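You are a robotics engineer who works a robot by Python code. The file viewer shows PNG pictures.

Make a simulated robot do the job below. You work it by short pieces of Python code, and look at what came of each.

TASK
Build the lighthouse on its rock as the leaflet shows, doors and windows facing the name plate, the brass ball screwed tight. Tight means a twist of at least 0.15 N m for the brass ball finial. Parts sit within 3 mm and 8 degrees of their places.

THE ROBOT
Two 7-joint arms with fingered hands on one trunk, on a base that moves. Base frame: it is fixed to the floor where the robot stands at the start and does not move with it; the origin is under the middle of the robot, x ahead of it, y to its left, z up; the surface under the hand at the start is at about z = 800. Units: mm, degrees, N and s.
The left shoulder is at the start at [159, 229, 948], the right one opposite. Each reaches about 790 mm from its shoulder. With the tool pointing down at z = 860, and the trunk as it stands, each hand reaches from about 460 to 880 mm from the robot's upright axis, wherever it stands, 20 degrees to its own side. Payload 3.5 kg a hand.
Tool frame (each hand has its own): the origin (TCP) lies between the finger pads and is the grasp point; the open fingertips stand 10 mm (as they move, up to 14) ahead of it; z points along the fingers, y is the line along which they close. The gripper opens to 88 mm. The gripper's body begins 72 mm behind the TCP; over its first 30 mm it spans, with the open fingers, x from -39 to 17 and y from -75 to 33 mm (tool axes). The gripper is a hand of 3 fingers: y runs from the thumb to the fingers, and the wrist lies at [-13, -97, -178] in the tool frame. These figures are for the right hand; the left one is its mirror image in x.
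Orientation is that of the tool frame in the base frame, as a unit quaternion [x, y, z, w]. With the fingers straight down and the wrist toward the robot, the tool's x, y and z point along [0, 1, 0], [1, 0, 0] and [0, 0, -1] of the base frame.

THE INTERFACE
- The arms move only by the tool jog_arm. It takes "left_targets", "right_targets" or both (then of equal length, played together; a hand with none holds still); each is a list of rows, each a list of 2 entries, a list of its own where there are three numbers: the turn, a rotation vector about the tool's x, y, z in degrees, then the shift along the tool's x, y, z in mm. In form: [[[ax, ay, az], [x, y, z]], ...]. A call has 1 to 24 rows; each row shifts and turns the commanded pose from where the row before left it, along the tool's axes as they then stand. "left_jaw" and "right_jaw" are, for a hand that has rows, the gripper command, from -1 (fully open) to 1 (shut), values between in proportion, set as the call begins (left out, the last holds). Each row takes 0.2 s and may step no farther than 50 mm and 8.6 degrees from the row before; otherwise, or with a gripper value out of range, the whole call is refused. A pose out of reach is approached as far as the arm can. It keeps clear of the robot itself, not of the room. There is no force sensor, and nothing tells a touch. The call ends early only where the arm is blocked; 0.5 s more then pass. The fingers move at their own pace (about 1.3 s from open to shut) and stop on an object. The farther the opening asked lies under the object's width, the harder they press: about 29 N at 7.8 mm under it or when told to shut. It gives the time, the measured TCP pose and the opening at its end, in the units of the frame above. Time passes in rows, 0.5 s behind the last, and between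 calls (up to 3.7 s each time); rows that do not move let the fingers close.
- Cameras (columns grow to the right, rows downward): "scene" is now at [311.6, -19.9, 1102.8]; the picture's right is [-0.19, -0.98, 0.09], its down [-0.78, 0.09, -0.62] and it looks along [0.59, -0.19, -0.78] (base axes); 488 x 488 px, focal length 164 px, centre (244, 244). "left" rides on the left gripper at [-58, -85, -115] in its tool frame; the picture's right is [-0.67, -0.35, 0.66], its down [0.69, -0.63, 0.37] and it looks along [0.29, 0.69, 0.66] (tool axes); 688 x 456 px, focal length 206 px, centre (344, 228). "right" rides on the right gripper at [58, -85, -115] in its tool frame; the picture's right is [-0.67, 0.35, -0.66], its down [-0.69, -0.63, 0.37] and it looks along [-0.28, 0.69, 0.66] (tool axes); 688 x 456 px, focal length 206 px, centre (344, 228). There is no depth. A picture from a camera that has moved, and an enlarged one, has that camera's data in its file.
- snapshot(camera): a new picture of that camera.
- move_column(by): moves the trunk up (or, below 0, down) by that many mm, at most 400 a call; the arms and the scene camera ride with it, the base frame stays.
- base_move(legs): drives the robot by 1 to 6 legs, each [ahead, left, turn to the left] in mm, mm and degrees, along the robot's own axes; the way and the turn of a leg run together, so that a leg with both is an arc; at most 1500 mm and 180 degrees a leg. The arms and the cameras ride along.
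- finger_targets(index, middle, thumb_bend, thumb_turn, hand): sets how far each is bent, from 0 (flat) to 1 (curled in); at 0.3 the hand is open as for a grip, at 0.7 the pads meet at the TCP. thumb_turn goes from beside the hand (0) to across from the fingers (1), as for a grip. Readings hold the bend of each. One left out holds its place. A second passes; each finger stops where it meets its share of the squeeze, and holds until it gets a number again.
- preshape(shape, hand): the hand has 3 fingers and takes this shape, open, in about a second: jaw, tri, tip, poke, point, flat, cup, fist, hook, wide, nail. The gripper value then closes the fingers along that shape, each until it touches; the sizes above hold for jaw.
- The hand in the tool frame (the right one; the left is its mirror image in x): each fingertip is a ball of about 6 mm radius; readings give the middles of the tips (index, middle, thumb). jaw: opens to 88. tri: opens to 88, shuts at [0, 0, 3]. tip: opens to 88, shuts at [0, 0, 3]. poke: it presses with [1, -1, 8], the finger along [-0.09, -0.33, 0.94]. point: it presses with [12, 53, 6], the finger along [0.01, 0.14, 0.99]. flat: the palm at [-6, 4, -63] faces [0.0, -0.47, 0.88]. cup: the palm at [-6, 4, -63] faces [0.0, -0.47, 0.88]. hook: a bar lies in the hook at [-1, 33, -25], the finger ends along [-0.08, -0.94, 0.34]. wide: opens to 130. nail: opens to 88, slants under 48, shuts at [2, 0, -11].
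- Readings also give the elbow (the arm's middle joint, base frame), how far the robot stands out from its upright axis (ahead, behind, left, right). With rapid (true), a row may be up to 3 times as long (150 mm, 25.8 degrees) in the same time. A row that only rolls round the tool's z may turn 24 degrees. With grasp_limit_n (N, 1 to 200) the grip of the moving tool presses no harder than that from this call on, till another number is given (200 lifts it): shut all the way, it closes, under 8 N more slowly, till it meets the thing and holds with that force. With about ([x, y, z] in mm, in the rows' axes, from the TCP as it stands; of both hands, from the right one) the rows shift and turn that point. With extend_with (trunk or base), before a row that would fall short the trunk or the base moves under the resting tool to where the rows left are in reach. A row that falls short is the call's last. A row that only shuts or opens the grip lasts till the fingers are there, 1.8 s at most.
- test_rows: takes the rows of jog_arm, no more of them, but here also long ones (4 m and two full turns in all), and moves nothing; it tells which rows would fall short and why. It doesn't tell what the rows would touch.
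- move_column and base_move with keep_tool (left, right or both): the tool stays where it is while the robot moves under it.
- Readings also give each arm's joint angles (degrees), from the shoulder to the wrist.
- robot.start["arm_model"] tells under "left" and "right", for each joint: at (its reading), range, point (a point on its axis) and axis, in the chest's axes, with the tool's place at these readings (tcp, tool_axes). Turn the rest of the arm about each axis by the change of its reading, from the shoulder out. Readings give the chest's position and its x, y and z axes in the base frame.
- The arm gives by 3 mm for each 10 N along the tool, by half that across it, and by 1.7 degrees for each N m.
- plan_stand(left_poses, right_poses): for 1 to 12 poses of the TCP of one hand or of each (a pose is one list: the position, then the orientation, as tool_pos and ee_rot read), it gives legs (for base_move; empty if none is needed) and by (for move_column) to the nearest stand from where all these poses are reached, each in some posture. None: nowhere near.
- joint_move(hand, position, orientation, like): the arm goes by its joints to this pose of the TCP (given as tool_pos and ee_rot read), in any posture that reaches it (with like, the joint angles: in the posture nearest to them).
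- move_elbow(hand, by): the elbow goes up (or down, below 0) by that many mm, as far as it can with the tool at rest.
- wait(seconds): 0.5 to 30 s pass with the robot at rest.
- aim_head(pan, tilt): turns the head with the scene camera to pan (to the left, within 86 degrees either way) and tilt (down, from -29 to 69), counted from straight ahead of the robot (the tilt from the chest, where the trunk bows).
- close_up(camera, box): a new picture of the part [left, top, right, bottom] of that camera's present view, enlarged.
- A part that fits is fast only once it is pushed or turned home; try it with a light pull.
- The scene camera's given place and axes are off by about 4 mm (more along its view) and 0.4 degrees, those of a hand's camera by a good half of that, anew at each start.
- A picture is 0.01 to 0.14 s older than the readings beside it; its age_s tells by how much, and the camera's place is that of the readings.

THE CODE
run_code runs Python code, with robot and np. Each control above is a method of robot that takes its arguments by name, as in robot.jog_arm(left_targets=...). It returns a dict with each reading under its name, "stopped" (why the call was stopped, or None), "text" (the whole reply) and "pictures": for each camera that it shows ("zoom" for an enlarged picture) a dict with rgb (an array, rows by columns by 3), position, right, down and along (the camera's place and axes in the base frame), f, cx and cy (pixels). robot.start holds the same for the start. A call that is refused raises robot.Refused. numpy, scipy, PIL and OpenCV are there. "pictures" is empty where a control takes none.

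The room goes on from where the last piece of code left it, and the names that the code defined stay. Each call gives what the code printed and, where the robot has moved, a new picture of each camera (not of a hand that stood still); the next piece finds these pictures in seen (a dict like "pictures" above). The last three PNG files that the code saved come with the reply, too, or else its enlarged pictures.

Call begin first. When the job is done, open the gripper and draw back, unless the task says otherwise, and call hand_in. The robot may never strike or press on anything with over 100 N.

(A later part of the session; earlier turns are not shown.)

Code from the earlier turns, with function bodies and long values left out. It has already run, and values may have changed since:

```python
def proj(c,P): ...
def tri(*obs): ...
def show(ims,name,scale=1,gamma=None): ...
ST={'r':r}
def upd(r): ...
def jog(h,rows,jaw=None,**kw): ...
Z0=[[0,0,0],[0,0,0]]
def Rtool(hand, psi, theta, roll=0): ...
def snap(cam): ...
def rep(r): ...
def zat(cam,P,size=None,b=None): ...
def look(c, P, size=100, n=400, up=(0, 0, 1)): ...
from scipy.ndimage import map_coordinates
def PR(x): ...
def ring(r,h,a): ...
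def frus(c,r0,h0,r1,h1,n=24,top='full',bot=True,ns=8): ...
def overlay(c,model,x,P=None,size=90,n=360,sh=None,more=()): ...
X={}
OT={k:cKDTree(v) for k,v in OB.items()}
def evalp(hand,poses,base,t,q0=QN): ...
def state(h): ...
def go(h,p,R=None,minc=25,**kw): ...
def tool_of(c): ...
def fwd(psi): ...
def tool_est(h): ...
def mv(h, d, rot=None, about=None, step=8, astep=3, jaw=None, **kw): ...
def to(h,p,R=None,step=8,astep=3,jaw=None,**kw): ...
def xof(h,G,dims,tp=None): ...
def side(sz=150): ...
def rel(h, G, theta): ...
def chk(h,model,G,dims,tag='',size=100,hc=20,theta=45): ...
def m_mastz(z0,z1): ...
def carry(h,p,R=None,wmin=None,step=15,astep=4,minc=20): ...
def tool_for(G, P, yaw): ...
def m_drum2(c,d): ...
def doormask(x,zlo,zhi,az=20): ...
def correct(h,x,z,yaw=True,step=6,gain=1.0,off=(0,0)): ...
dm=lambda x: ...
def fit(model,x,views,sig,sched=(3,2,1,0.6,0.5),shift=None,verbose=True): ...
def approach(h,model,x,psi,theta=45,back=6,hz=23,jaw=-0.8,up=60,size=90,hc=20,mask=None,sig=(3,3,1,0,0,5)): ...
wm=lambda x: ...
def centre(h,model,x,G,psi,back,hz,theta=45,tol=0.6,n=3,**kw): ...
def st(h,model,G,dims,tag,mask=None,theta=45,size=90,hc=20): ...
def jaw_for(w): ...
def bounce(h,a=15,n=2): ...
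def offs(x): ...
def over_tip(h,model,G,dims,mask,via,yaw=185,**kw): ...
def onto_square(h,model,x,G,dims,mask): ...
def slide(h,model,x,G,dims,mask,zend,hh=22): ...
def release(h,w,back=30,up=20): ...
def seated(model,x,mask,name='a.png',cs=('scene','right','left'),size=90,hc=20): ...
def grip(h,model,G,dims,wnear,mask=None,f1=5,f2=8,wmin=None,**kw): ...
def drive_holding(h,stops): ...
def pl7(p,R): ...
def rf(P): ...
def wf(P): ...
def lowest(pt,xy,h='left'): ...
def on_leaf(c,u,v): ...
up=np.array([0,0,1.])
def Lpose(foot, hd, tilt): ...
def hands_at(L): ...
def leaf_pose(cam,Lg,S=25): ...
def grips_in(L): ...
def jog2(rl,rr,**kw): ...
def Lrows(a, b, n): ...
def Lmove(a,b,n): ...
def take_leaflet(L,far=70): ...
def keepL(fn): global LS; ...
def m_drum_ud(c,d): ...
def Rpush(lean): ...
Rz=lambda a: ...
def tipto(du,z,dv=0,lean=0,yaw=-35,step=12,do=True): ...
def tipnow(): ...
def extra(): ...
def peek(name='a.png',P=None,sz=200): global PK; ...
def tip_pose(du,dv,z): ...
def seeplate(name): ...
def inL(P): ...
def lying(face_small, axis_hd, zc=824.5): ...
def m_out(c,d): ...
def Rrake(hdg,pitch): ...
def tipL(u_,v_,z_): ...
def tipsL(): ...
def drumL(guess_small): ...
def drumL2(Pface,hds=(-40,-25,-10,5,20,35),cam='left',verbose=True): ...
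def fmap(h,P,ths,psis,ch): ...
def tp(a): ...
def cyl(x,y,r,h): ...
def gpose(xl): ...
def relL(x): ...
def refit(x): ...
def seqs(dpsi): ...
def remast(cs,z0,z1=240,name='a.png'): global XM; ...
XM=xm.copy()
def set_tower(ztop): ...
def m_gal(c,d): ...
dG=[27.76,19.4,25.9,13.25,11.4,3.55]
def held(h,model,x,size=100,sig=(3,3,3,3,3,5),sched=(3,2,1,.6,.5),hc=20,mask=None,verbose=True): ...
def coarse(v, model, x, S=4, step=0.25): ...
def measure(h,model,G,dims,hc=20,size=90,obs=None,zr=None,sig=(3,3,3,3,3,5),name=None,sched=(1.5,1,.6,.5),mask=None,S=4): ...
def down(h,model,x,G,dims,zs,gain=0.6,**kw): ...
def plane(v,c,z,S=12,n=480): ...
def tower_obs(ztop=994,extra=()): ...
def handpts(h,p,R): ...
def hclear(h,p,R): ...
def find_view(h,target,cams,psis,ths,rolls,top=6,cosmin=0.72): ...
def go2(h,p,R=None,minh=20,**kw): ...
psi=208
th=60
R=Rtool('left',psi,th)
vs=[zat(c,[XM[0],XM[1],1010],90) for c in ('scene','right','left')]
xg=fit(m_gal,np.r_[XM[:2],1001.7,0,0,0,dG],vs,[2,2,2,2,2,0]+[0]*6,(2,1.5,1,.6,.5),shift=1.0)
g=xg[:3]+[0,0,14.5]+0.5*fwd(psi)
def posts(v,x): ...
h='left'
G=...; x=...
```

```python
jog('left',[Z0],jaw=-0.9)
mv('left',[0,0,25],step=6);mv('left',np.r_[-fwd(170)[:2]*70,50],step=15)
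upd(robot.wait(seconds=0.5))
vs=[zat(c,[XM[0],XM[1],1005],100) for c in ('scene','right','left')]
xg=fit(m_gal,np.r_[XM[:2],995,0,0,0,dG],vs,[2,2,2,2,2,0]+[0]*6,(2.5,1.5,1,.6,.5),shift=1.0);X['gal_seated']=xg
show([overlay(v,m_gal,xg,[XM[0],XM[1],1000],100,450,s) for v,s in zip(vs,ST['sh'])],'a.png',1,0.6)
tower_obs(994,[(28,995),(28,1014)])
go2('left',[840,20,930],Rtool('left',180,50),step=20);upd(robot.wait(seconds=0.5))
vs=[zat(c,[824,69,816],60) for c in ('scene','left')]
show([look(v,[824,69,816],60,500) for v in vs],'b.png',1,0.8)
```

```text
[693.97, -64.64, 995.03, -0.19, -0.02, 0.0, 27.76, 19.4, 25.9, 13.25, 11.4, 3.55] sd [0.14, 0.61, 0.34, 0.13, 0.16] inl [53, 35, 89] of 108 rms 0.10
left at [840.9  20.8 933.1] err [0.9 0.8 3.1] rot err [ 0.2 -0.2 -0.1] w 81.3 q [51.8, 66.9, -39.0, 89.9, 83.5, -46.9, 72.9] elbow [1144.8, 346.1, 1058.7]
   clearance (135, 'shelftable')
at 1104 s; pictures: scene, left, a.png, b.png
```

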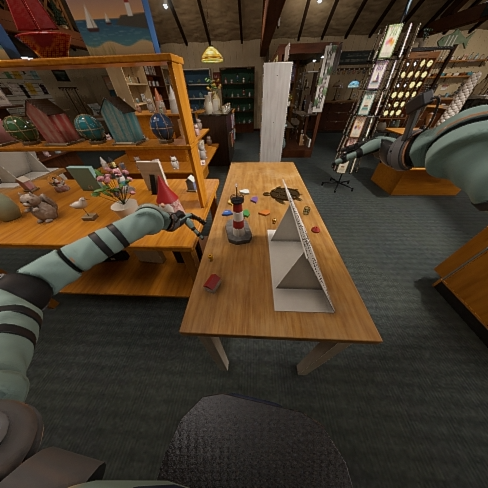

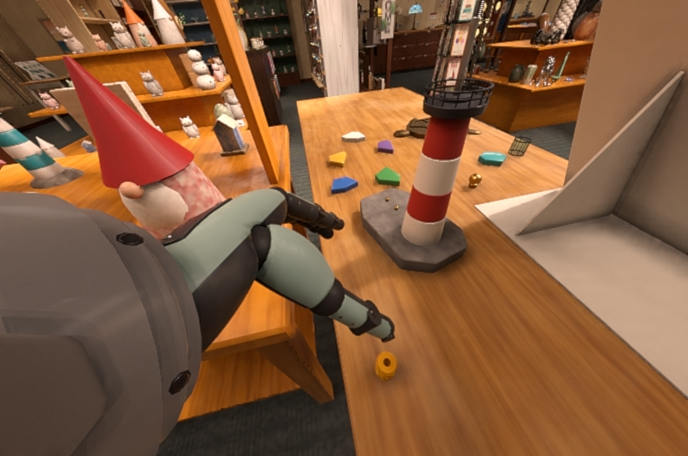

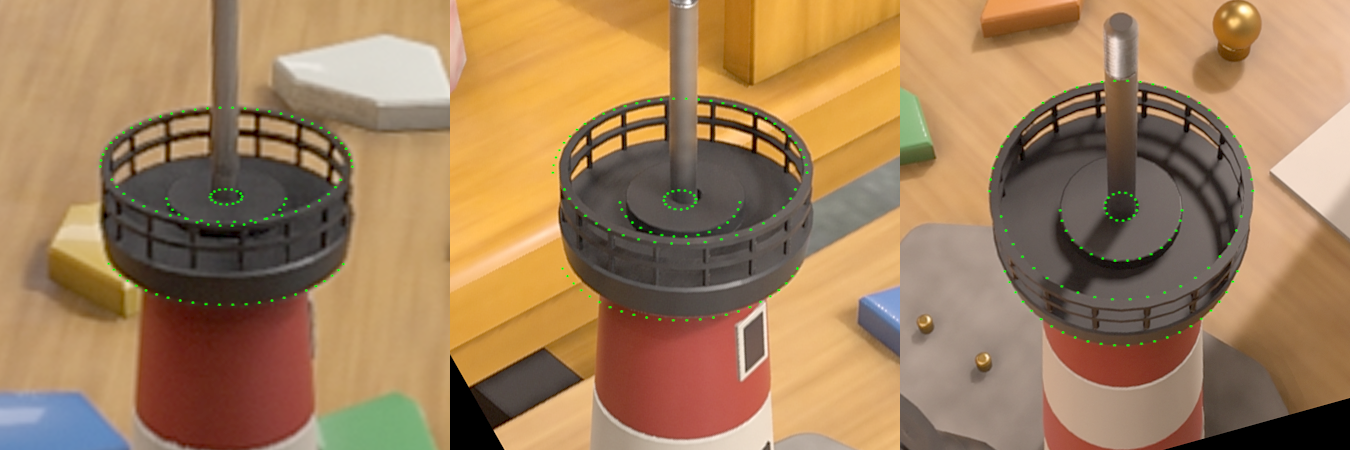

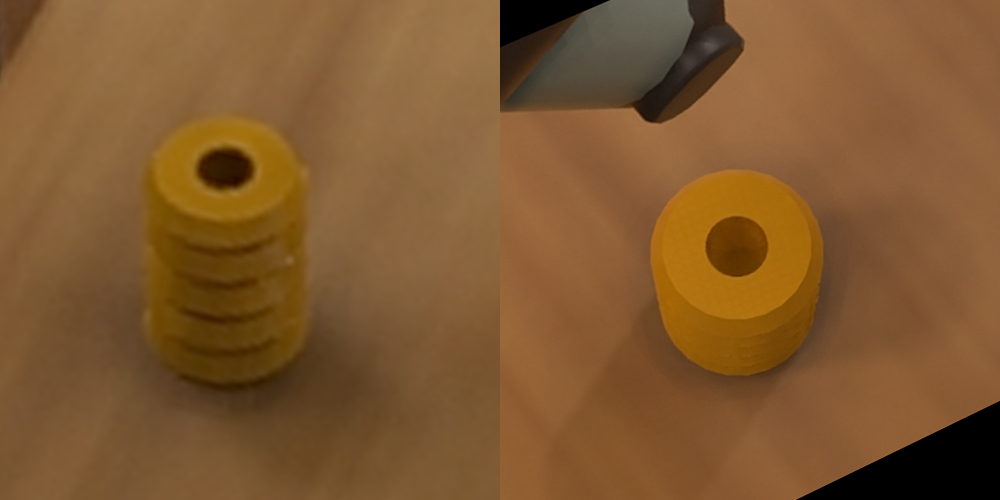

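```python
def m_lens(c,d):
    r,h,rt,rh=d[:4];a0=np.arctan2(c[1],c[0]);A=np.linspace(0,2*np.pi,16,endpoint=False)
    E=frus(c,r,2.8,r,h-2.8,top=None,bot=False,ns=16)
    el=np.degrees(np.arctan2(c[2]-h,np.hypot(c[0],c[1])))
    E+=[ring(rt,h,a0+np.pi+np.linspace(-1.1,1.1,14)),ring(rh,h,A)]
    E+=[ring(rt,0,a0+np.linspace(-0.9,0.9,12))] if el<30 else [ring(r,2.8,a0+np.linspace(-1.1,1.1,12))]
    return E
m_lens.round=True
vv=[look(v,[824,69,816],60,500) for v in vs]
P,e=tri((vv[0],226,167),(vv[1],236,246));print(P,e)
xl=fit(m_lens,np.r_[P[:2],800.8,0,0,0,9.8,P[2]-800.8,8.4,3.55],vs,[2,2,0.3,0,0,0,0.5,2,0.5,0.3],(1.5,1,.6,.5,.4),shift=0.8)
show([overlay(v,m_lens,xl,size=55,n=450,sh=s) for v,s in zip(vs,ST['sh'])],'a.png',1,0.8)
OT.pop('lens',None)
for ps in (170,190,210):
  for th in (30,38):
    o=evalp('left',[(xl[:3]+[0,0,19],Rtool('left',ps,th)),([XM[0],XM[1],1100],Rtool('left',ps,th)),([XM[0],XM[1],1026],Rtool('left',ps,th))],(754.3,709.5,-105.7),208)
    print(ps,th,[(a[1],a[2]) for a in o])
```

```text
[827.   69.8 830.4] [0.3, 0.3]
[827.11, 70.27, 800.77, 0.0, 0.0, 0.0, 9.87, 29.66, 9.06, 3.51] sd [0.15, 0.34, 0.29, 0.05, 0.27, 0.1, 0.05] inl [25, 72] of 74 rms 0.05
170 30 [(60, (31, 'shelftable')), (37, (70, 'mast')), (37, (39, 'mast'))]
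170 38 [(63, (36, 'shelftable')), (36, (72, 'mast')), (38, (42, 'mast'))]
190 30 [(51, (20, 'table')), (61, (70, 'mast')), (57, (39, 'mast'))]
190 38 [(49, (28, 'table')), (60, (72, 'mast')), (58, (42, 'mast'))]
210 30 [(43, (11, 'table')), (37, (70, 'mast')), (35, (39, 'mast'))]
210 38 [(42, (19, 'cottage')), (39, (72, 'mast')), (36, (42, 'mast'))]
at 1104 s; pictures: a.png
```

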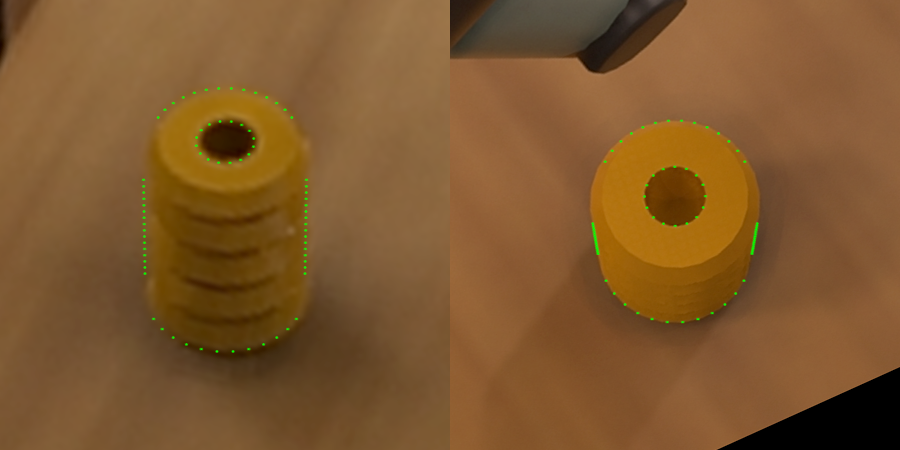

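```python
def m_lens(c,d):
    r,h,rt,rh,e=d[:5];a0=np.arctan2(c[1],c[0]);A=np.linspace(0,2*np.pi,16,endpoint=False)
    E=frus(c,r,e,r,h-e,top=None,bot=False,ns=16)
    el=np.degrees(np.arctan2(c[2]-h,np.hypot(c[0],c[1])));lim=np.degrees(np.arctan2(e,r-rt))
    E+=[ring(rh,h,A)]
    E+=[ring(rt,h,a0+np.pi+np.linspace(-0.9,0.9,14)),ring(rt,0,a0+np.linspace(-0.9,0.9,12))] if el<lim else [ring(r,h-e,a0+np.pi+np.linspace(-1.1,1.1,14)),ring(r,e,a0+np.linspace(-1.1,1.1,12))]
    return E
m_lens.round=True
psi=182;th=36;R=Rtool('left',psi,th)
go2('left',xl[:3]+[0,0,60],R,step=15,jaw=jaw_for(50));upd(robot.wait(seconds=0.5))
v3=zat('left',xl[:3]+[0,0,15],60)
xl=fit(m_lens,np.r_[xl[:6],9.87,29.3,8.45,3.51,1.8],vs+[v3],[2,2,0.3,0,0,0,0.3,2,0.3,0.1,0.7],(1.5,1,.6,.5,.4,.4),shift=0.9)
show([overlay(v,m_lens,xl,size=55,n=450,sh=s) for v,s in zip(vs+[v3],ST['sh'])],'a.png',1,0.8)
```

```text
left at [826.7  71.3 858.1] err [-0.4  1.  -2.7] rot err [0.1 0.3 0.5] w 46.2 q [32.9, 61.5, -33.3, 96.1, 67.1, -26.0, 77.1] elbow [1162.0, 395.4, 993.1]
   clearance (68, 'table')
[827.07, 70.42, 800.71, 0.0, 0.0, 0.0, 9.85, 29.76, 8.31, 3.52, 2.77] sd [0.15, 0.33, 0.28, 0.05, 0.29, 0.1, 0.04, 0.29] inl [37, 74, 30] of 74 rms 0.06
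at 1107 s; pictures: scene, left, a.png
```

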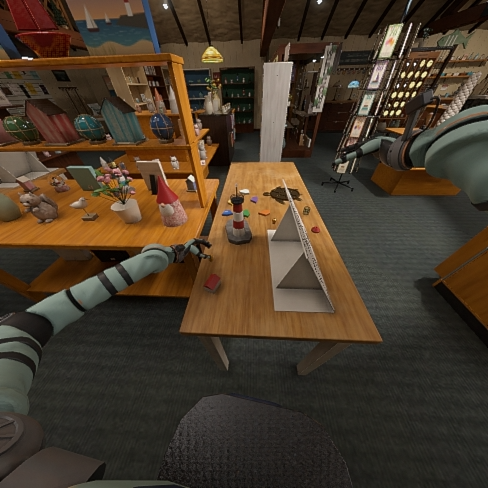

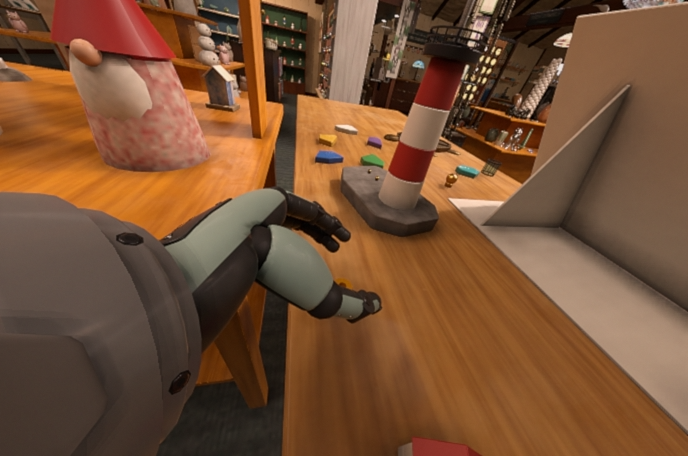

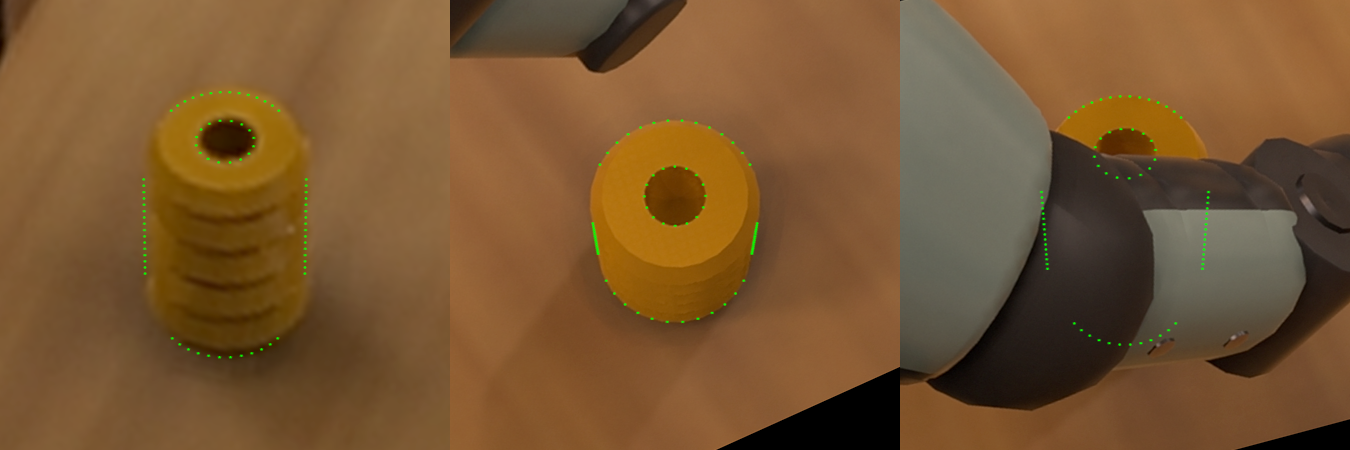

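```python
dL=[9.87,29.6,8.35,3.52,2.6];xl=np.r_[xl[:5],185,dL]
g=xl[:3]+[0,0,19]
to('left',g+[0,0,3],R,step=6);print(state('left'))
def held(h,model,x,size=100,sig=(3,3,3,3,3,5),sched=(3,2,1,.6,.5),hc=20,mask=None,verbose=True,S=0):
    v=zat(h,PR(x)[0]+[0,0,hc],size);x=np.array(x,float)
    if mask: v['mask']=mask(x)
    sig=list(sig)
    if getattr(model,'round',False): sig[5]=0
    S=S or getattr(model,'S',0)
    if S:
        o,r,u,s=coarse(v,model,x,S);x[:3]+=o[0]*r+o[1]*u;sched=(1.2,.8,.6,.5)
    x=fit(model,x,[v],sig+[0]*(len(x)-6),sched,verbose=verbose)
    p,R=tool_of(v);pp,RR=PR(x);return x,(R.T@(pp-p),R.T@RR),v
m_lens.S=4
x,G,v=held('left',m_lens,xl,sig=(2,2,0.7,0,0,0),size=70,hc=15);print('rel',rel('left',G,th))
show([overlay(v,m_lens,x,size=80,n=450),look(zat('scene',g,120),g,120,450)],'a.png',1,0.7)
```

```text
left at [825.9  69.2 823.1] err [-1.2 -1.2  0.3] [ 0.1  0.  -0.1] w 48.4 q [33.3, 59.2, -37.3, 90.9, 69.3, -20.8, 69.5] (35, 'table')
(35, 'table')
[826.43, 68.73, 800.27, 0.0, 0.0, 185.0, 9.87, 29.6, 8.35, 3.52, 2.6] sd [0.22, 0.39, 0.44] inl [53] of 74 rms 0.10
rel [-1.2  0.5 23. ]
at 1108 s; pictures: scene, left, a.png
```

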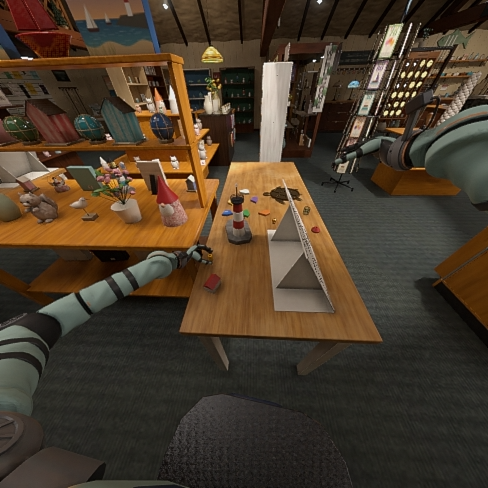

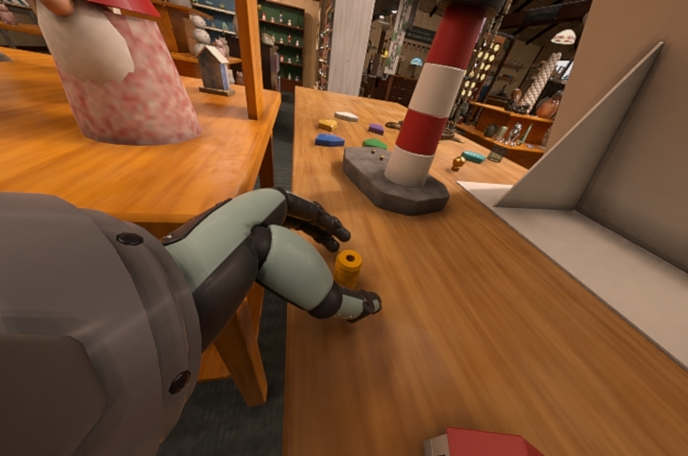

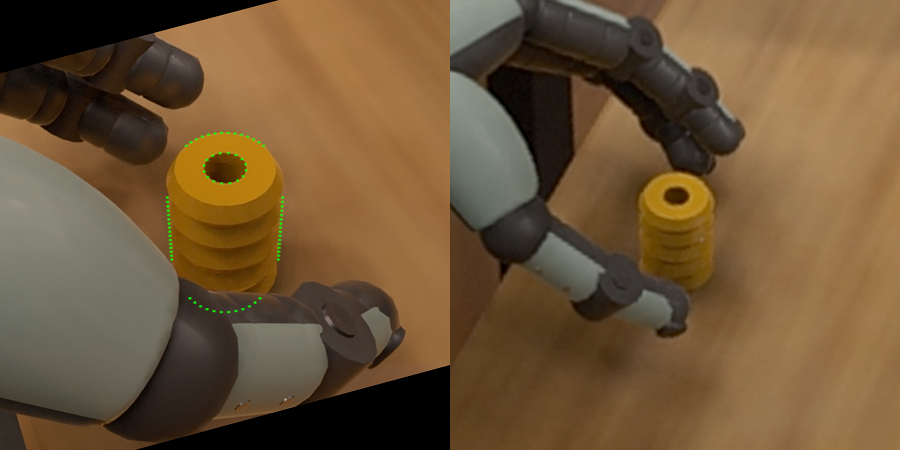

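```python
x,G=centre('left',m_lens,x,G,psi,-0.7,19,theta=th,size=70,hc=15)
jog('left',[Z0],jaw=jaw_for(30),grasp_limit_n=3)
x,G,v=held('left',m_lens,x,sig=(2,2,0.7,0,0,0),size=70,hc=15);print('rel',rel('left',G,th),ST['r']['left_gripper_width'],ST['r']['left_fingertips'])
pt,Rt=tool_of(v);print([np.round([(pt+Rt@np.array(t)-x[:3])@a for a in (fwd(psi),Rt[:,1],up)],1) for t in ST['r']['left_fingertips']])
show([overlay(v,m_lens,x,size=80,n=450),look(zat('scene',g,90),g,90,450)],'a.png',1,0.7)
```

```text
rel [ 1.6  1.6 19.9]
rel [ 1.5  0.5 19.3]
rel [-0.4 -1.1 18.2]
[826.02, 68.08, 799.12, 0.0, -0.11, -175.09, 9.87, 29.6, 8.35, 3.52, 2.6] sd [0.16, 0.25, 0.3] inl [64] of 74 rms 0.09
rel [-0.1 -0.9 18.2] 30.6 [[-5.4, 18.7, 2.6], [8.9, 21.2, 2.7], [-0.2, -21.6, 2.0]]
[array([ 5.5, 19.6, 21. ]), array([-2.8, 22.1,  9.4]), array([  1.8, -20.7,  17.2])]
at 1111 s; pictures: scene, left, a.png
```

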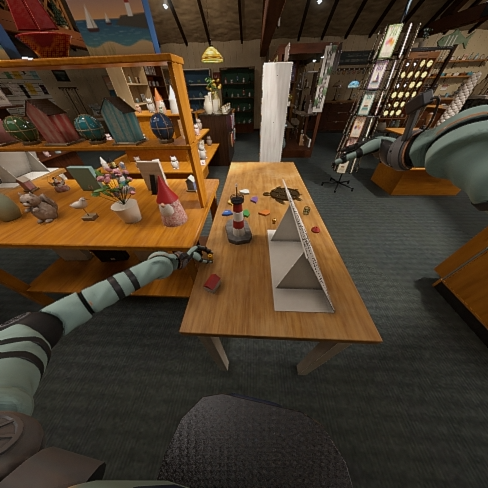

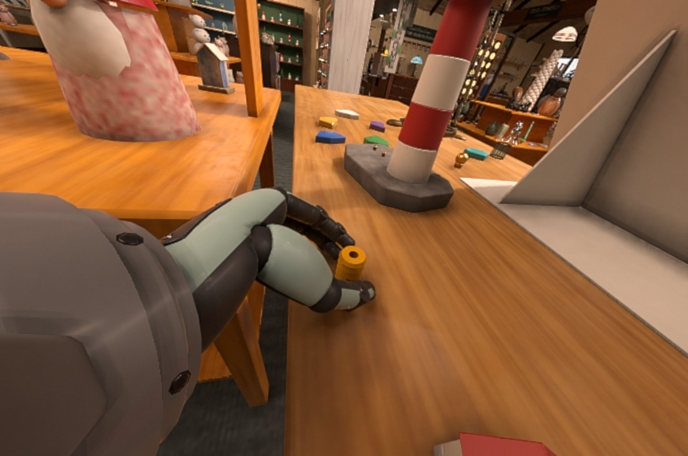

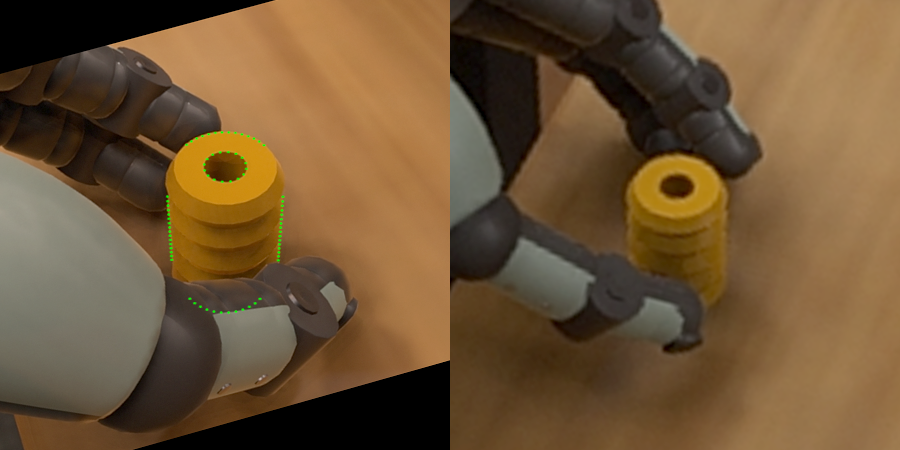

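```python
h='left'
mv(h,-fwd(psi)*0.8,step=2)
jog(h,[Z0],jaw=1,grasp_limit_n=3);jog(h,[Z0]*2);G=st(h,m_lens,G,dL,'closed',theta=th,size=70,hc=15)
i1=overlay(ST['gv'][0],m_lens,ST['gv'][1],size=80,n=450)
if ST['r']['left_gripper_width']>13:
    jog(h,[Z0]*3,jaw=1,grasp_limit_n=5);mv(h,[-3,0,6],step=3);G=st(h,m_lens,G,dL,'lifted',theta=th,size=70,hc=15)
show([i1,overlay(ST['gv'][0],m_lens,ST['gv'][1],size=80,n=450),look(zat('scene',g,90),g,90,450)],'a.png',1,0.7)
```

```text
closed t 1113.0 w 13.2 rel [-1.3 -1.  17.9] z 800.4 tilt [-1.   1.6] yaw -175.1 inl [53] [[-5.3, 9.7, 3.7], [9.6, 12.1, 3.1], [-1.0, -15.4, 2.6]]
lifted t 1114.6 w 11.4 rel [ 0.1 -1.2 18.3] z 805.6 tilt [-0.8  6.3] yaw -175.0 inl [51] [[-5.6, 8.2, 4.3], [9.8, 12.4, 3.6], [-1.0, -15.4, 2.6]]
at 1115 s; pictures: scene, left, a.png
```

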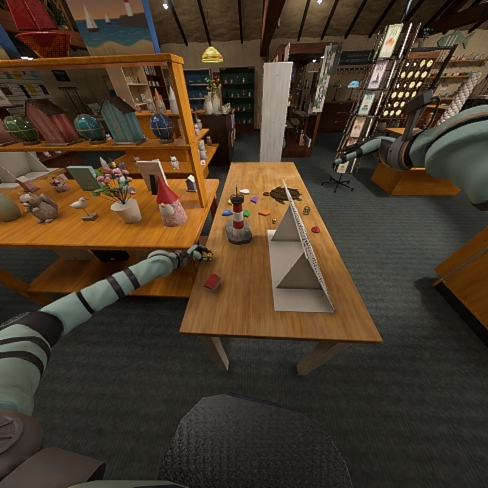

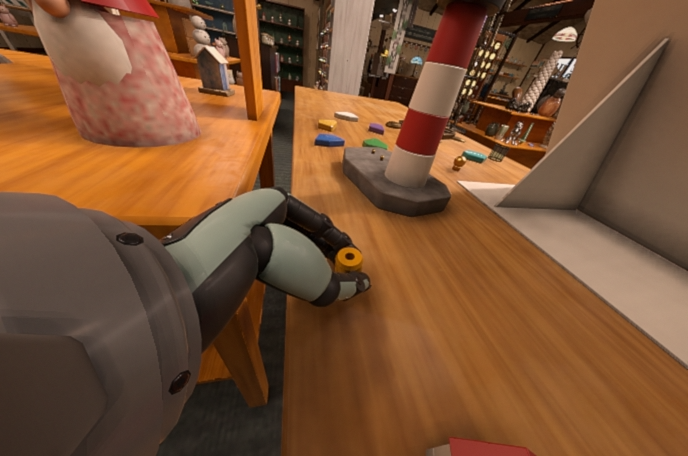

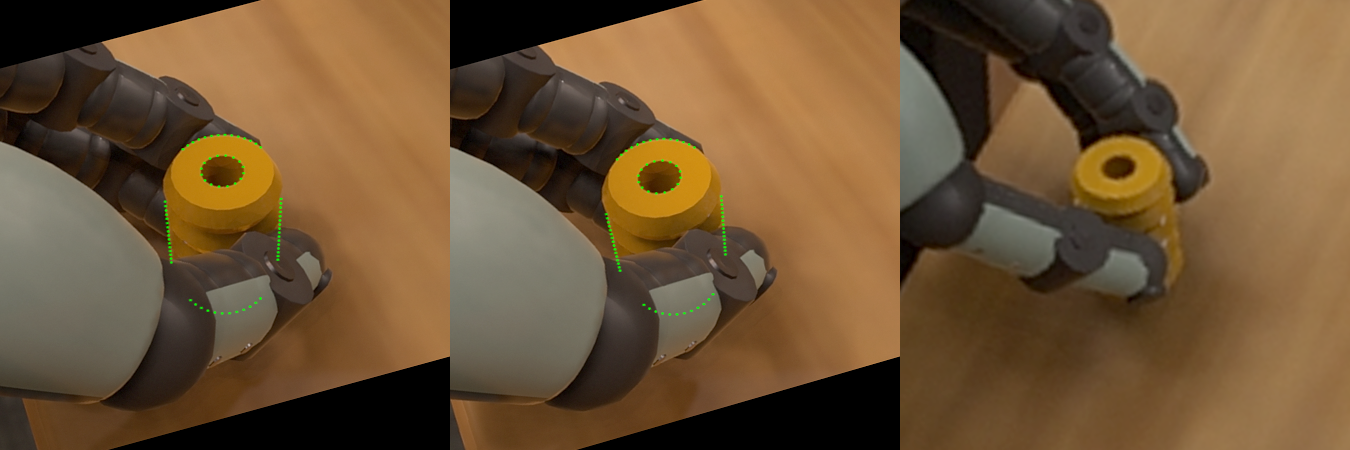

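```python
mv(h,[-30,0,-1],step=10);G=st(h,m_lens,G,dL,'moved',theta=th,size=70,hc=15);x=ST['gv'][1]
mv(h,[0,0,800.6-x[2]],rot=-np.r_[x[3],x[4],0],about=x[:3],step=3);G=st(h,m_lens,G,dL,'down',theta=th,size=70,hc=15);x=ST['gv'][1]
i1=overlay(ST['gv'][0],m_lens,x,size=80,n=450)
jog(h,[Z0],jaw=jaw_for(45));mv(h,[0,0,45],step=8);upd(robot.wait(seconds=0.5))
xl=np.r_[x[:2],800.8,0,0,185,dL]
v=zat('scene',xl[:3]+[0,0,15],70);o,r_,u_,s=coarse(v,m_lens,xl,6);print(o)
show([i1,overlay(v,m_lens,xl,size=80,n=450)],'a.png',1,0.7)
for ps in (140,160,180,200):
  for t_ in (75,85):
    o=evalp('left',[(xl[:3]+[0,0,24],Rtool('left',ps,t_)),([XM[0],XM[1],1105],Rtool('left',ps,t_)),([XM[0],XM[1],1030],Rtool('left',ps,t_))],(754.3,709.5,-105.7),208)
    print(ps,t_,[(a[1],int(a[0][3]),a[2]) for a in o])
```

```text
moved t 1115.9 w 11.4 rel [ 0.6 -0.1 19.1] z 803.9 tilt [-1.7  6.9] yaw -175.0 inl [54] [[-5.6, 8.2, 4.3], [9.8, 12.4, 3.6], [-1.0, -15.4, 2.6]]
down t 1116.8 w 11.8 rel [ 0.1 -1.9 17.9] z 802.1 tilt [ 2.5 -0.9] yaw -175.0 inl [50] [[-5.6, 8.2, 4.3], [8.5, 10.7, 2.9], [-1.5, -15.0, 1.9]]
[1.  2.2]
140 75 [(65, 79, (66, 'table')), (-99, 4, (84, 'mast')), (-99, 4, (29, 'mast'))]
140 85 [(59, 85, (65, 'cottage')), (-99, 4, (86, 'mast')), (-99, 4, (24, 'mast'))]
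160 75 [(55, 88, (58, 'cottage')), (-99, 6, (85, 'mast')), (4, 6, (23, 'mast'))]
160 85 [(53, 90, (55, 'cottage')), (-99, 4, (87, 'mast')), (4, 6, (20, 'mast'))]
180 75 [(50, 94, (47, 'cottage')), (21, 23, (86, 'mast')), (35, 36, (23, 'mast'))]
180 85 [(51, 92, (48, 'cottage')), (-99, 4, (88, 'mast')), (2, 4, (19, 'mast'))]
200 75 [(49, 94, (39, 'cottage')), (19, 21, (86, 'mast')), (34, 35, (23, 'mast'))]
200 85 [(50, 90, (46, 'cottage')), (-99, 6, (92, 'mast')), (-99, 4, (25, 'mast'))]
at 1120 s; pictures: scene, left, a.png
```

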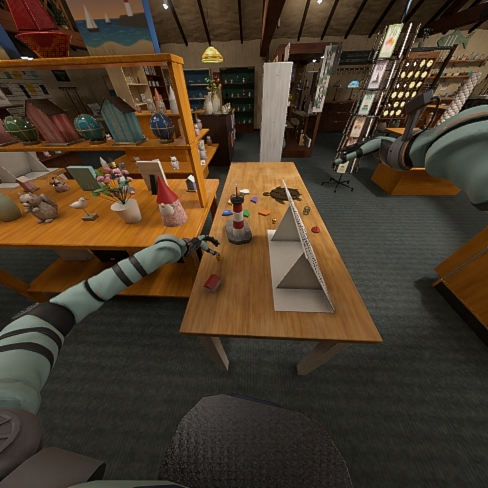

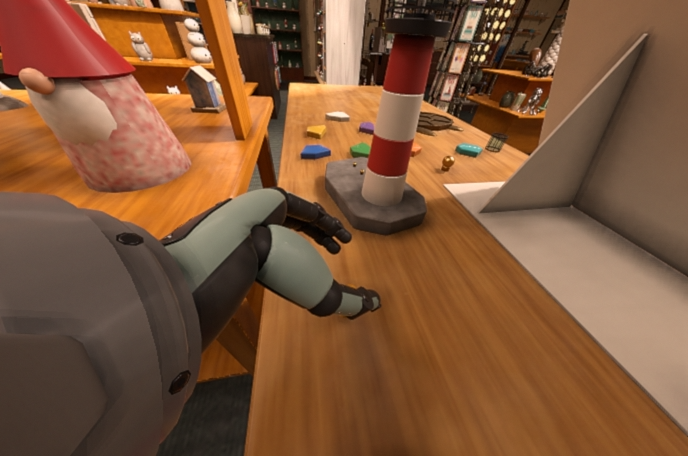

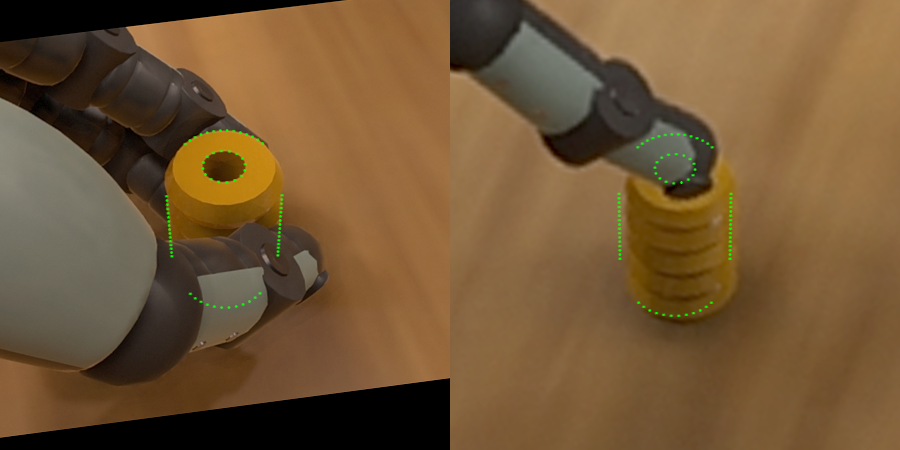

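```python
go2('left',[800,75,900],Rtool('left',185,70),step=15)
upd(robot.move_column(by=60));r=upd(robot.base_move(legs=[[35,0,0]]));print(r['stopped'],r['robot x, y, heading'],r['trunk travel left (down, up)'])
b=r['robot x, y, heading'];t_=-r['trunk travel left (down, up)'][0]
for ps in (170,185,200):
    o=evalp('left',[(xl[:3]+[0,0,24],Rtool('left',ps,86)),([XM[0],XM[1],1105],Rtool('left',ps,86)),([XM[0],XM[1],1030],Rtool('left',ps,86))],b,t_)
    print(ps,[(a[1],int(a[0][3]),a[2]) for a in o])
go('right',[440,100,1200],Rtool('right',-38,25),step=25);upd(robot.wait(seconds=0.5))
xm=remast(('scene','right','left'),186)
```

```text
left at [798.5  76.6 899. ] err [-1.5  1.6 -1. ] rot err [-0.2 -0.2 -0.1] w 43.2 q [53.7, 58.1, -41.0, 104.5, 65.0, -82.1, 103.8] elbow [1110.9, 328.6, 1035.9]
   clearance (105, 'cottage')
None [743.4, 672.0, -105.8] [-268.0, 187.0]
170 [(54, 89, (51, 'cottage')), (38, 39, (87, 'mast')), (41, 43, (19, 'mast'))]
185 [(54, 89, (47, 'cottage')), (36, 37, (87, 'mast')), (39, 41, (19, 'mast'))]
200 [(55, 87, (46, 'cottage')), (24, 26, (87, 'mast')), (30, 31, (19, 'mast'))]
right at [ 441.   104.1 1201.8] err [1.  4.1 1.8] rot err [ 0.   0.1 -0.2] w 85.8 q [63.4, 54.4, -30.4, 99.5, 69.5, -59.8, 115.2] elbow [250.2, 515.8, 1138.4]
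   clearance (186, 'leaflet')
[694.37, -63.13, 829.0, 0.0, 0.0, 184.89, 9.77, 2.86, 172.0, 242.0] sd [0.13, 0.82, 2.0] inl [19, 35, 38] of 40 rms 0.09
shift [[-0.   0.  -0. ]
 [-0.1 -0.1  0. ]
 [ 0.1  0.  -0. ]] moved [0.1 0.2 0. ]
at 1126 s; pictures: scene, right, left, a.png
```

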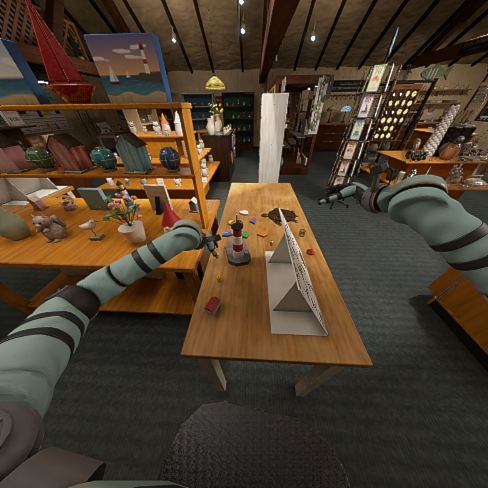

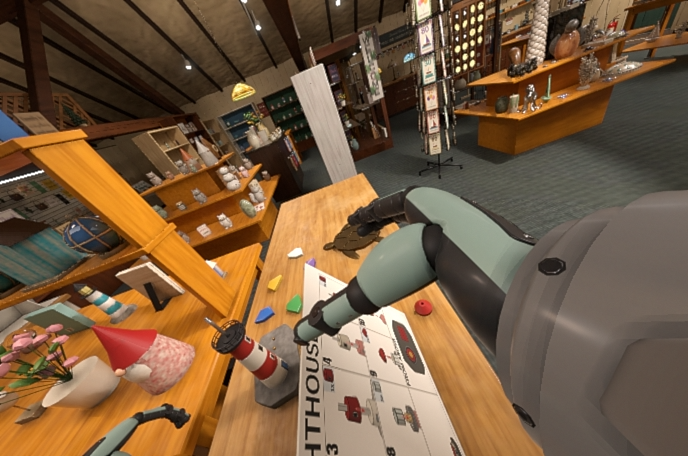

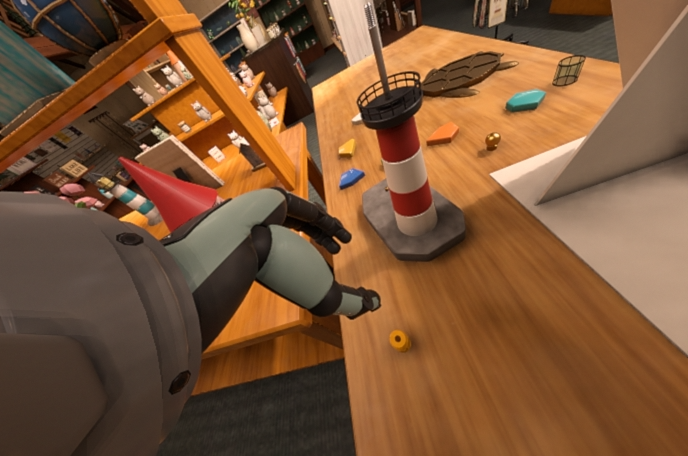

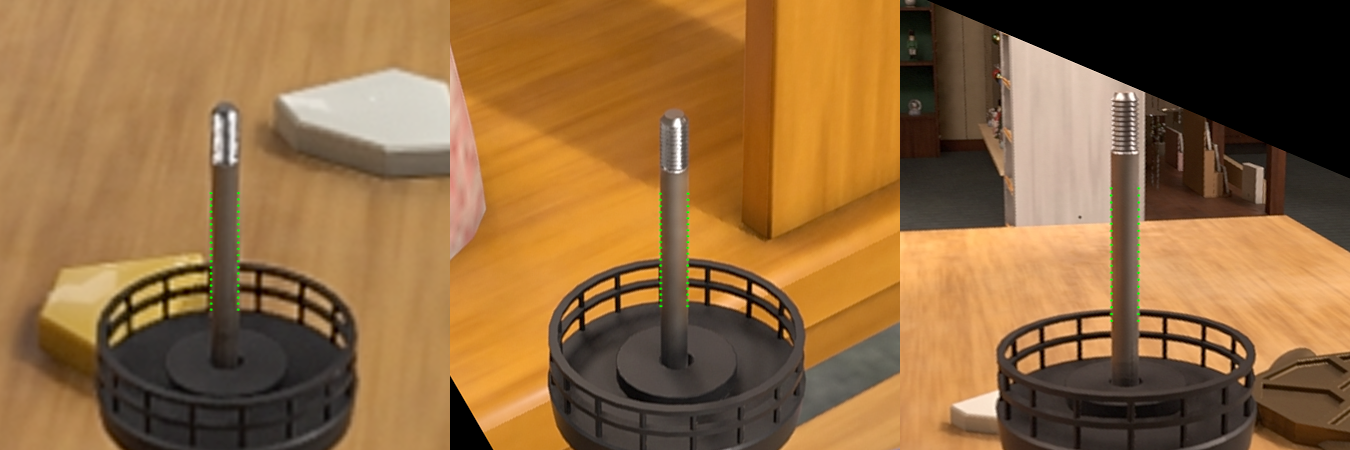

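```python
vt=zat('left',[XM[0],XM[1],1062],20);it=look(vt,[XM[0],XM[1],1062],22,450)
vs=[zat(c,xl[:3]+[0,0,15],60) for c in ('scene','left')]
P,e=tri((snap('scene'),219.3,277.5),(snap('left'),399.5,339));print(P,e)
x=np.r_[P[:2],800.8,0,0,185,dL]
o,r_,u_,s=coarse(vs[0],m_lens,x,5);x[:2]+=(o[0]*r_+o[1]*u_/(1-u_[2]**2))[:2];print(o)
xl=fit(m_lens,x,vs,[2,2,0.3,0,0,0]+[0]*5,(1.5,1,.6,.5,.4),shift=0.9);sh=ST['sh'].copy()
psi=175;th=86;R=Rtool('left',psi,th)
g=xl[:3]+[0,0,21]+1.5*fwd(psi)
go2('left',g+[0,0,35],R,step=15);to('left',g,R,step=6)
x,G,v=held('left',m_lens,xl,sig=(2,2,0.7,0,0,0),size=70,hc=15);print('rel',rel('left',G,th))
show([it,overlay(vs[0],m_lens,xl,size=70,n=450),overlay(v,m_lens,x,size=80,n=450)],'a.png',1,0.7)
```

```text
[790.4  70.9 825.8] [0.6, 0.6]
[-2.  -0.5]
[792.7, 71.62, 800.73, 0.0, 0.0, 185.0, 9.87, 29.6, 8.35, 3.52, 2.6] sd [0.13, 0.27, 0.28] inl [36, 74] of 74 rms 0.06
left at [792.   69.  858.2] err [ 0.8 -2.7  1.5] rot err [-0.3  0.   0.3] w 43.2 q [45.5, 45.5, -45.7, 94.3, 52.4, -82.6, 87.9] elbow [1067.7, 324.3, 1042.4]
   clearance (77, 'cottage')
left at [791.3  73.5 821.5] err [ 0.1  1.8 -0.2] [ 0.5  0.  -0.2] w 43.2 q [43.5, 43.5, -47.2, 90.4, 48.3, -77.2, 85.6] (47, 'cottage')
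[792.85, 71.69, 798.37, 0.0, 0.0, 185.0, 9.87, 29.6, 8.35, 3.52, 2.6] sd [0.14, 0.3, 0.37] inl [58] of 74 rms 0.13
rel [-1.9  2.  23.1]
at 1130 s; pictures: scene, left, a.png
```

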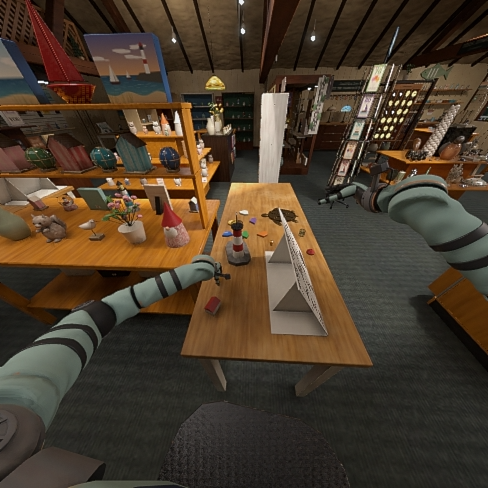

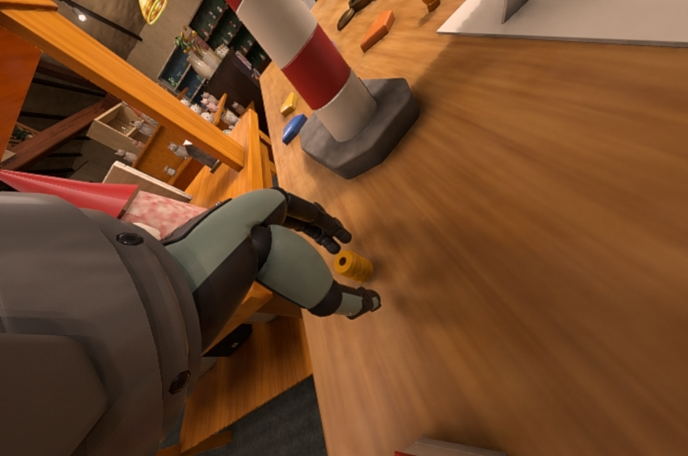

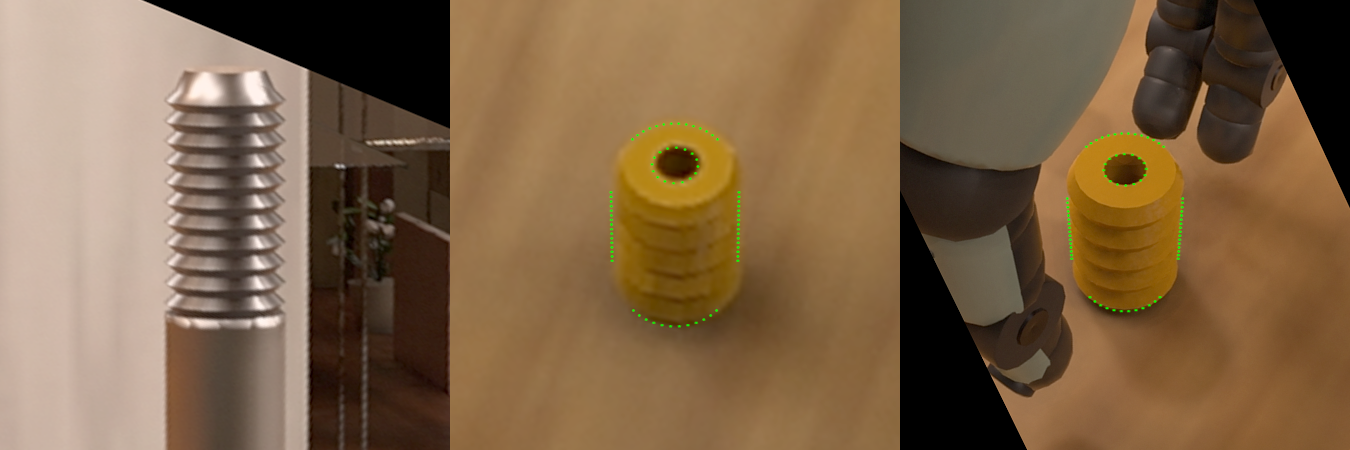

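```python
x,G=centre('left',m_lens,x,G,psi,1.5,21.5,theta=th,size=70,hc=15)
jog(h,[Z0],jaw=jaw_for(30),grasp_limit_n=3)
jog(h,[Z0],jaw=1,grasp_limit_n=3);jog(h,[Z0]*2);G=st(h,m_lens,G,dL,'closed',theta=th,size=70,hc=15)
i1=overlay(ST['gv'][0],m_lens,ST['gv'][1],size=80,n=450)
if ST['r']['left_gripper_width']>10:
    jog(h,[Z0]*3,jaw=1,grasp_limit_n=5);mv(h,[-3,0,5],step=3);G=st(h,m_lens,G,dL,'lifted',theta=th,size=70,hc=15)
    upd(robot.wait(seconds=3));bounce(h,8,1);G=st(h,m_lens,G,dL,'tested',theta=th,size=70,hc=15)
show([i1,overlay(ST['gv'][0],m_lens,ST['gv'][1],size=80,n=450),look(zat('scene',g,90),g,90,450)],'a.png',1,0.7)
```

```text
rel [-2.8  1.5 21.4]
rel [-1.7  0.4 21.1]
closed t 1134.3 w 9.7 rel [-2.2 -0.6 20. ] z 798.3 tilt [-0.2 -0.1] yaw -175.0 inl [55] [[-5.2, 11.4, 3.5], [9.0, 12.5, 3.6], [0.2, -13.7, 2.7]]
at 1134 s; pictures: scene, left, a.png
```

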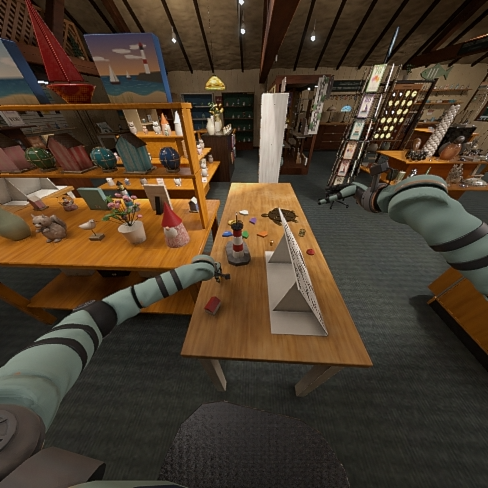

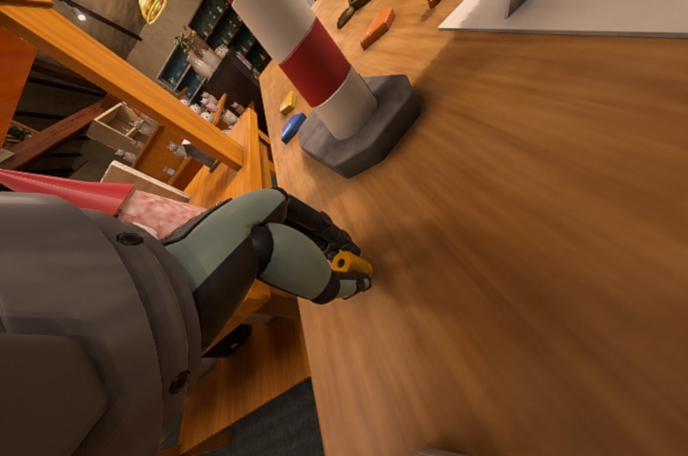

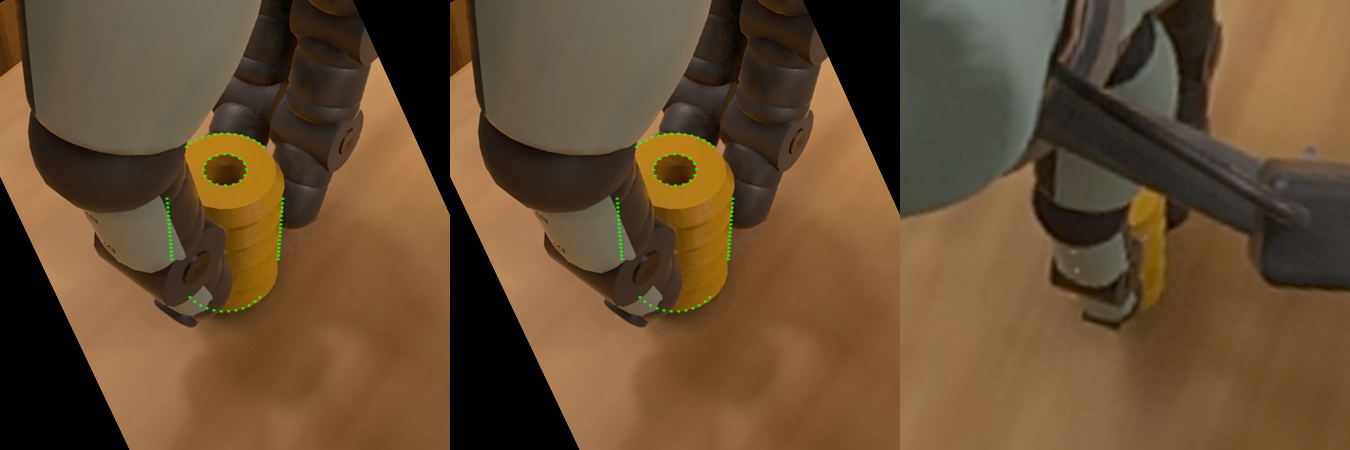

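```python
jog(h,[Z0]*2,jaw=1,grasp_limit_n=4);mv(h,[-3,0,6],step=3);G=st(h,m_lens,G,dL,'lifted',theta=th,size=70,hc=15);G0=G
upd(robot.wait(seconds=3));bounce(h,8,1);G=st(h,m_lens,G,dL,'tested',theta=th,size=70,hc=15)
show([overlay(ST['gv'][0],m_lens,ST['gv'][1],size=80,n=450)],'b.png',1,0.7)
assert np.abs(G[0]-G0[0]).max()<1.6 and ST['gv'][1][2]>802.5
carry('left',*tool_for(G,[740,50,900],185),step=20)
carry('left',*tool_for(G,[710,10,1088],185),step=20)
G=st(h,m_lens,G,dL,'up',theta=th,size=70,hc=15)
carry('left',*tool_for(G,[XM[0],XM[1],1084],185))
ST['ztop']=186
x,G=measure('left',m_lens,G,dL,hc=15,size=60,name='a.png',zr=(190,232))
```

```text
lifted t 1135.8 w 10.3 rel [-2.  -1.3 19.8] z 806.9 tilt [1.7 0.2] yaw -175.0 inl [57] [[-6.2, 10.8, 4.4], [9.0, 12.5, 3.6], [0.2, -13.7, 2.7]]
tested t 1139.9 w 10.3 rel [-2.  -1.5 19.6] z 806.7 tilt [1.8 0.2] yaw -175.0 inl [57] [[-6.2, 10.8, 4.4], [9.0, 12.5, 3.6], [0.2, -13.7, 2.7]]
left at [736.7  47.7 919.8] err [-1.1 -1.5  0.2] [ 0.   0.2 -0. ] w 11.0 q [55.6, 39.6, -44.7, 89.4, 57.9, -91.3, 89.2] (90, 'mast')
left at [ 707.7   10.3 1108.3] err [-0.1  1.1  0.6] [-0.4 -0.3 -0.2] w 12.1 q [78.2, 37.2, -37.8, 77.3, 77.4, -110.3, 87.5] (133, 'mast')
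up t 1144.7 w 12.1 rel [-2.9 -2.2 18.6] z 1089.1 tilt [ 0.2 -3.4] yaw -175.2 inl [55] [[-6.7, 9.6, 3.8], [9.8, 10.4, 2.5], [-0.9, -14.7, 2.1]]
left at [ 692.8  -63.5 1102.8] err [ 0.7  1.1 -0. ] [-0.1  0.   0.1] w 10.3 q [85.9, 29.0, -37.6, 47.6, 68.1, -89.3, 66.7] (88, 'mast')
off [-1.6  2.1] z 1088.5 tilt [-2.4  6.8] yaw 0.2 | inl [22, 28, 50] mast [-0.28, -0.55] d [-0.1 -0.7  2.6] G [ 2.1 -2.8 17.9] w 10.3 t 1147.0
at 1147 s; pictures: scene, left, b.png, a.png
```

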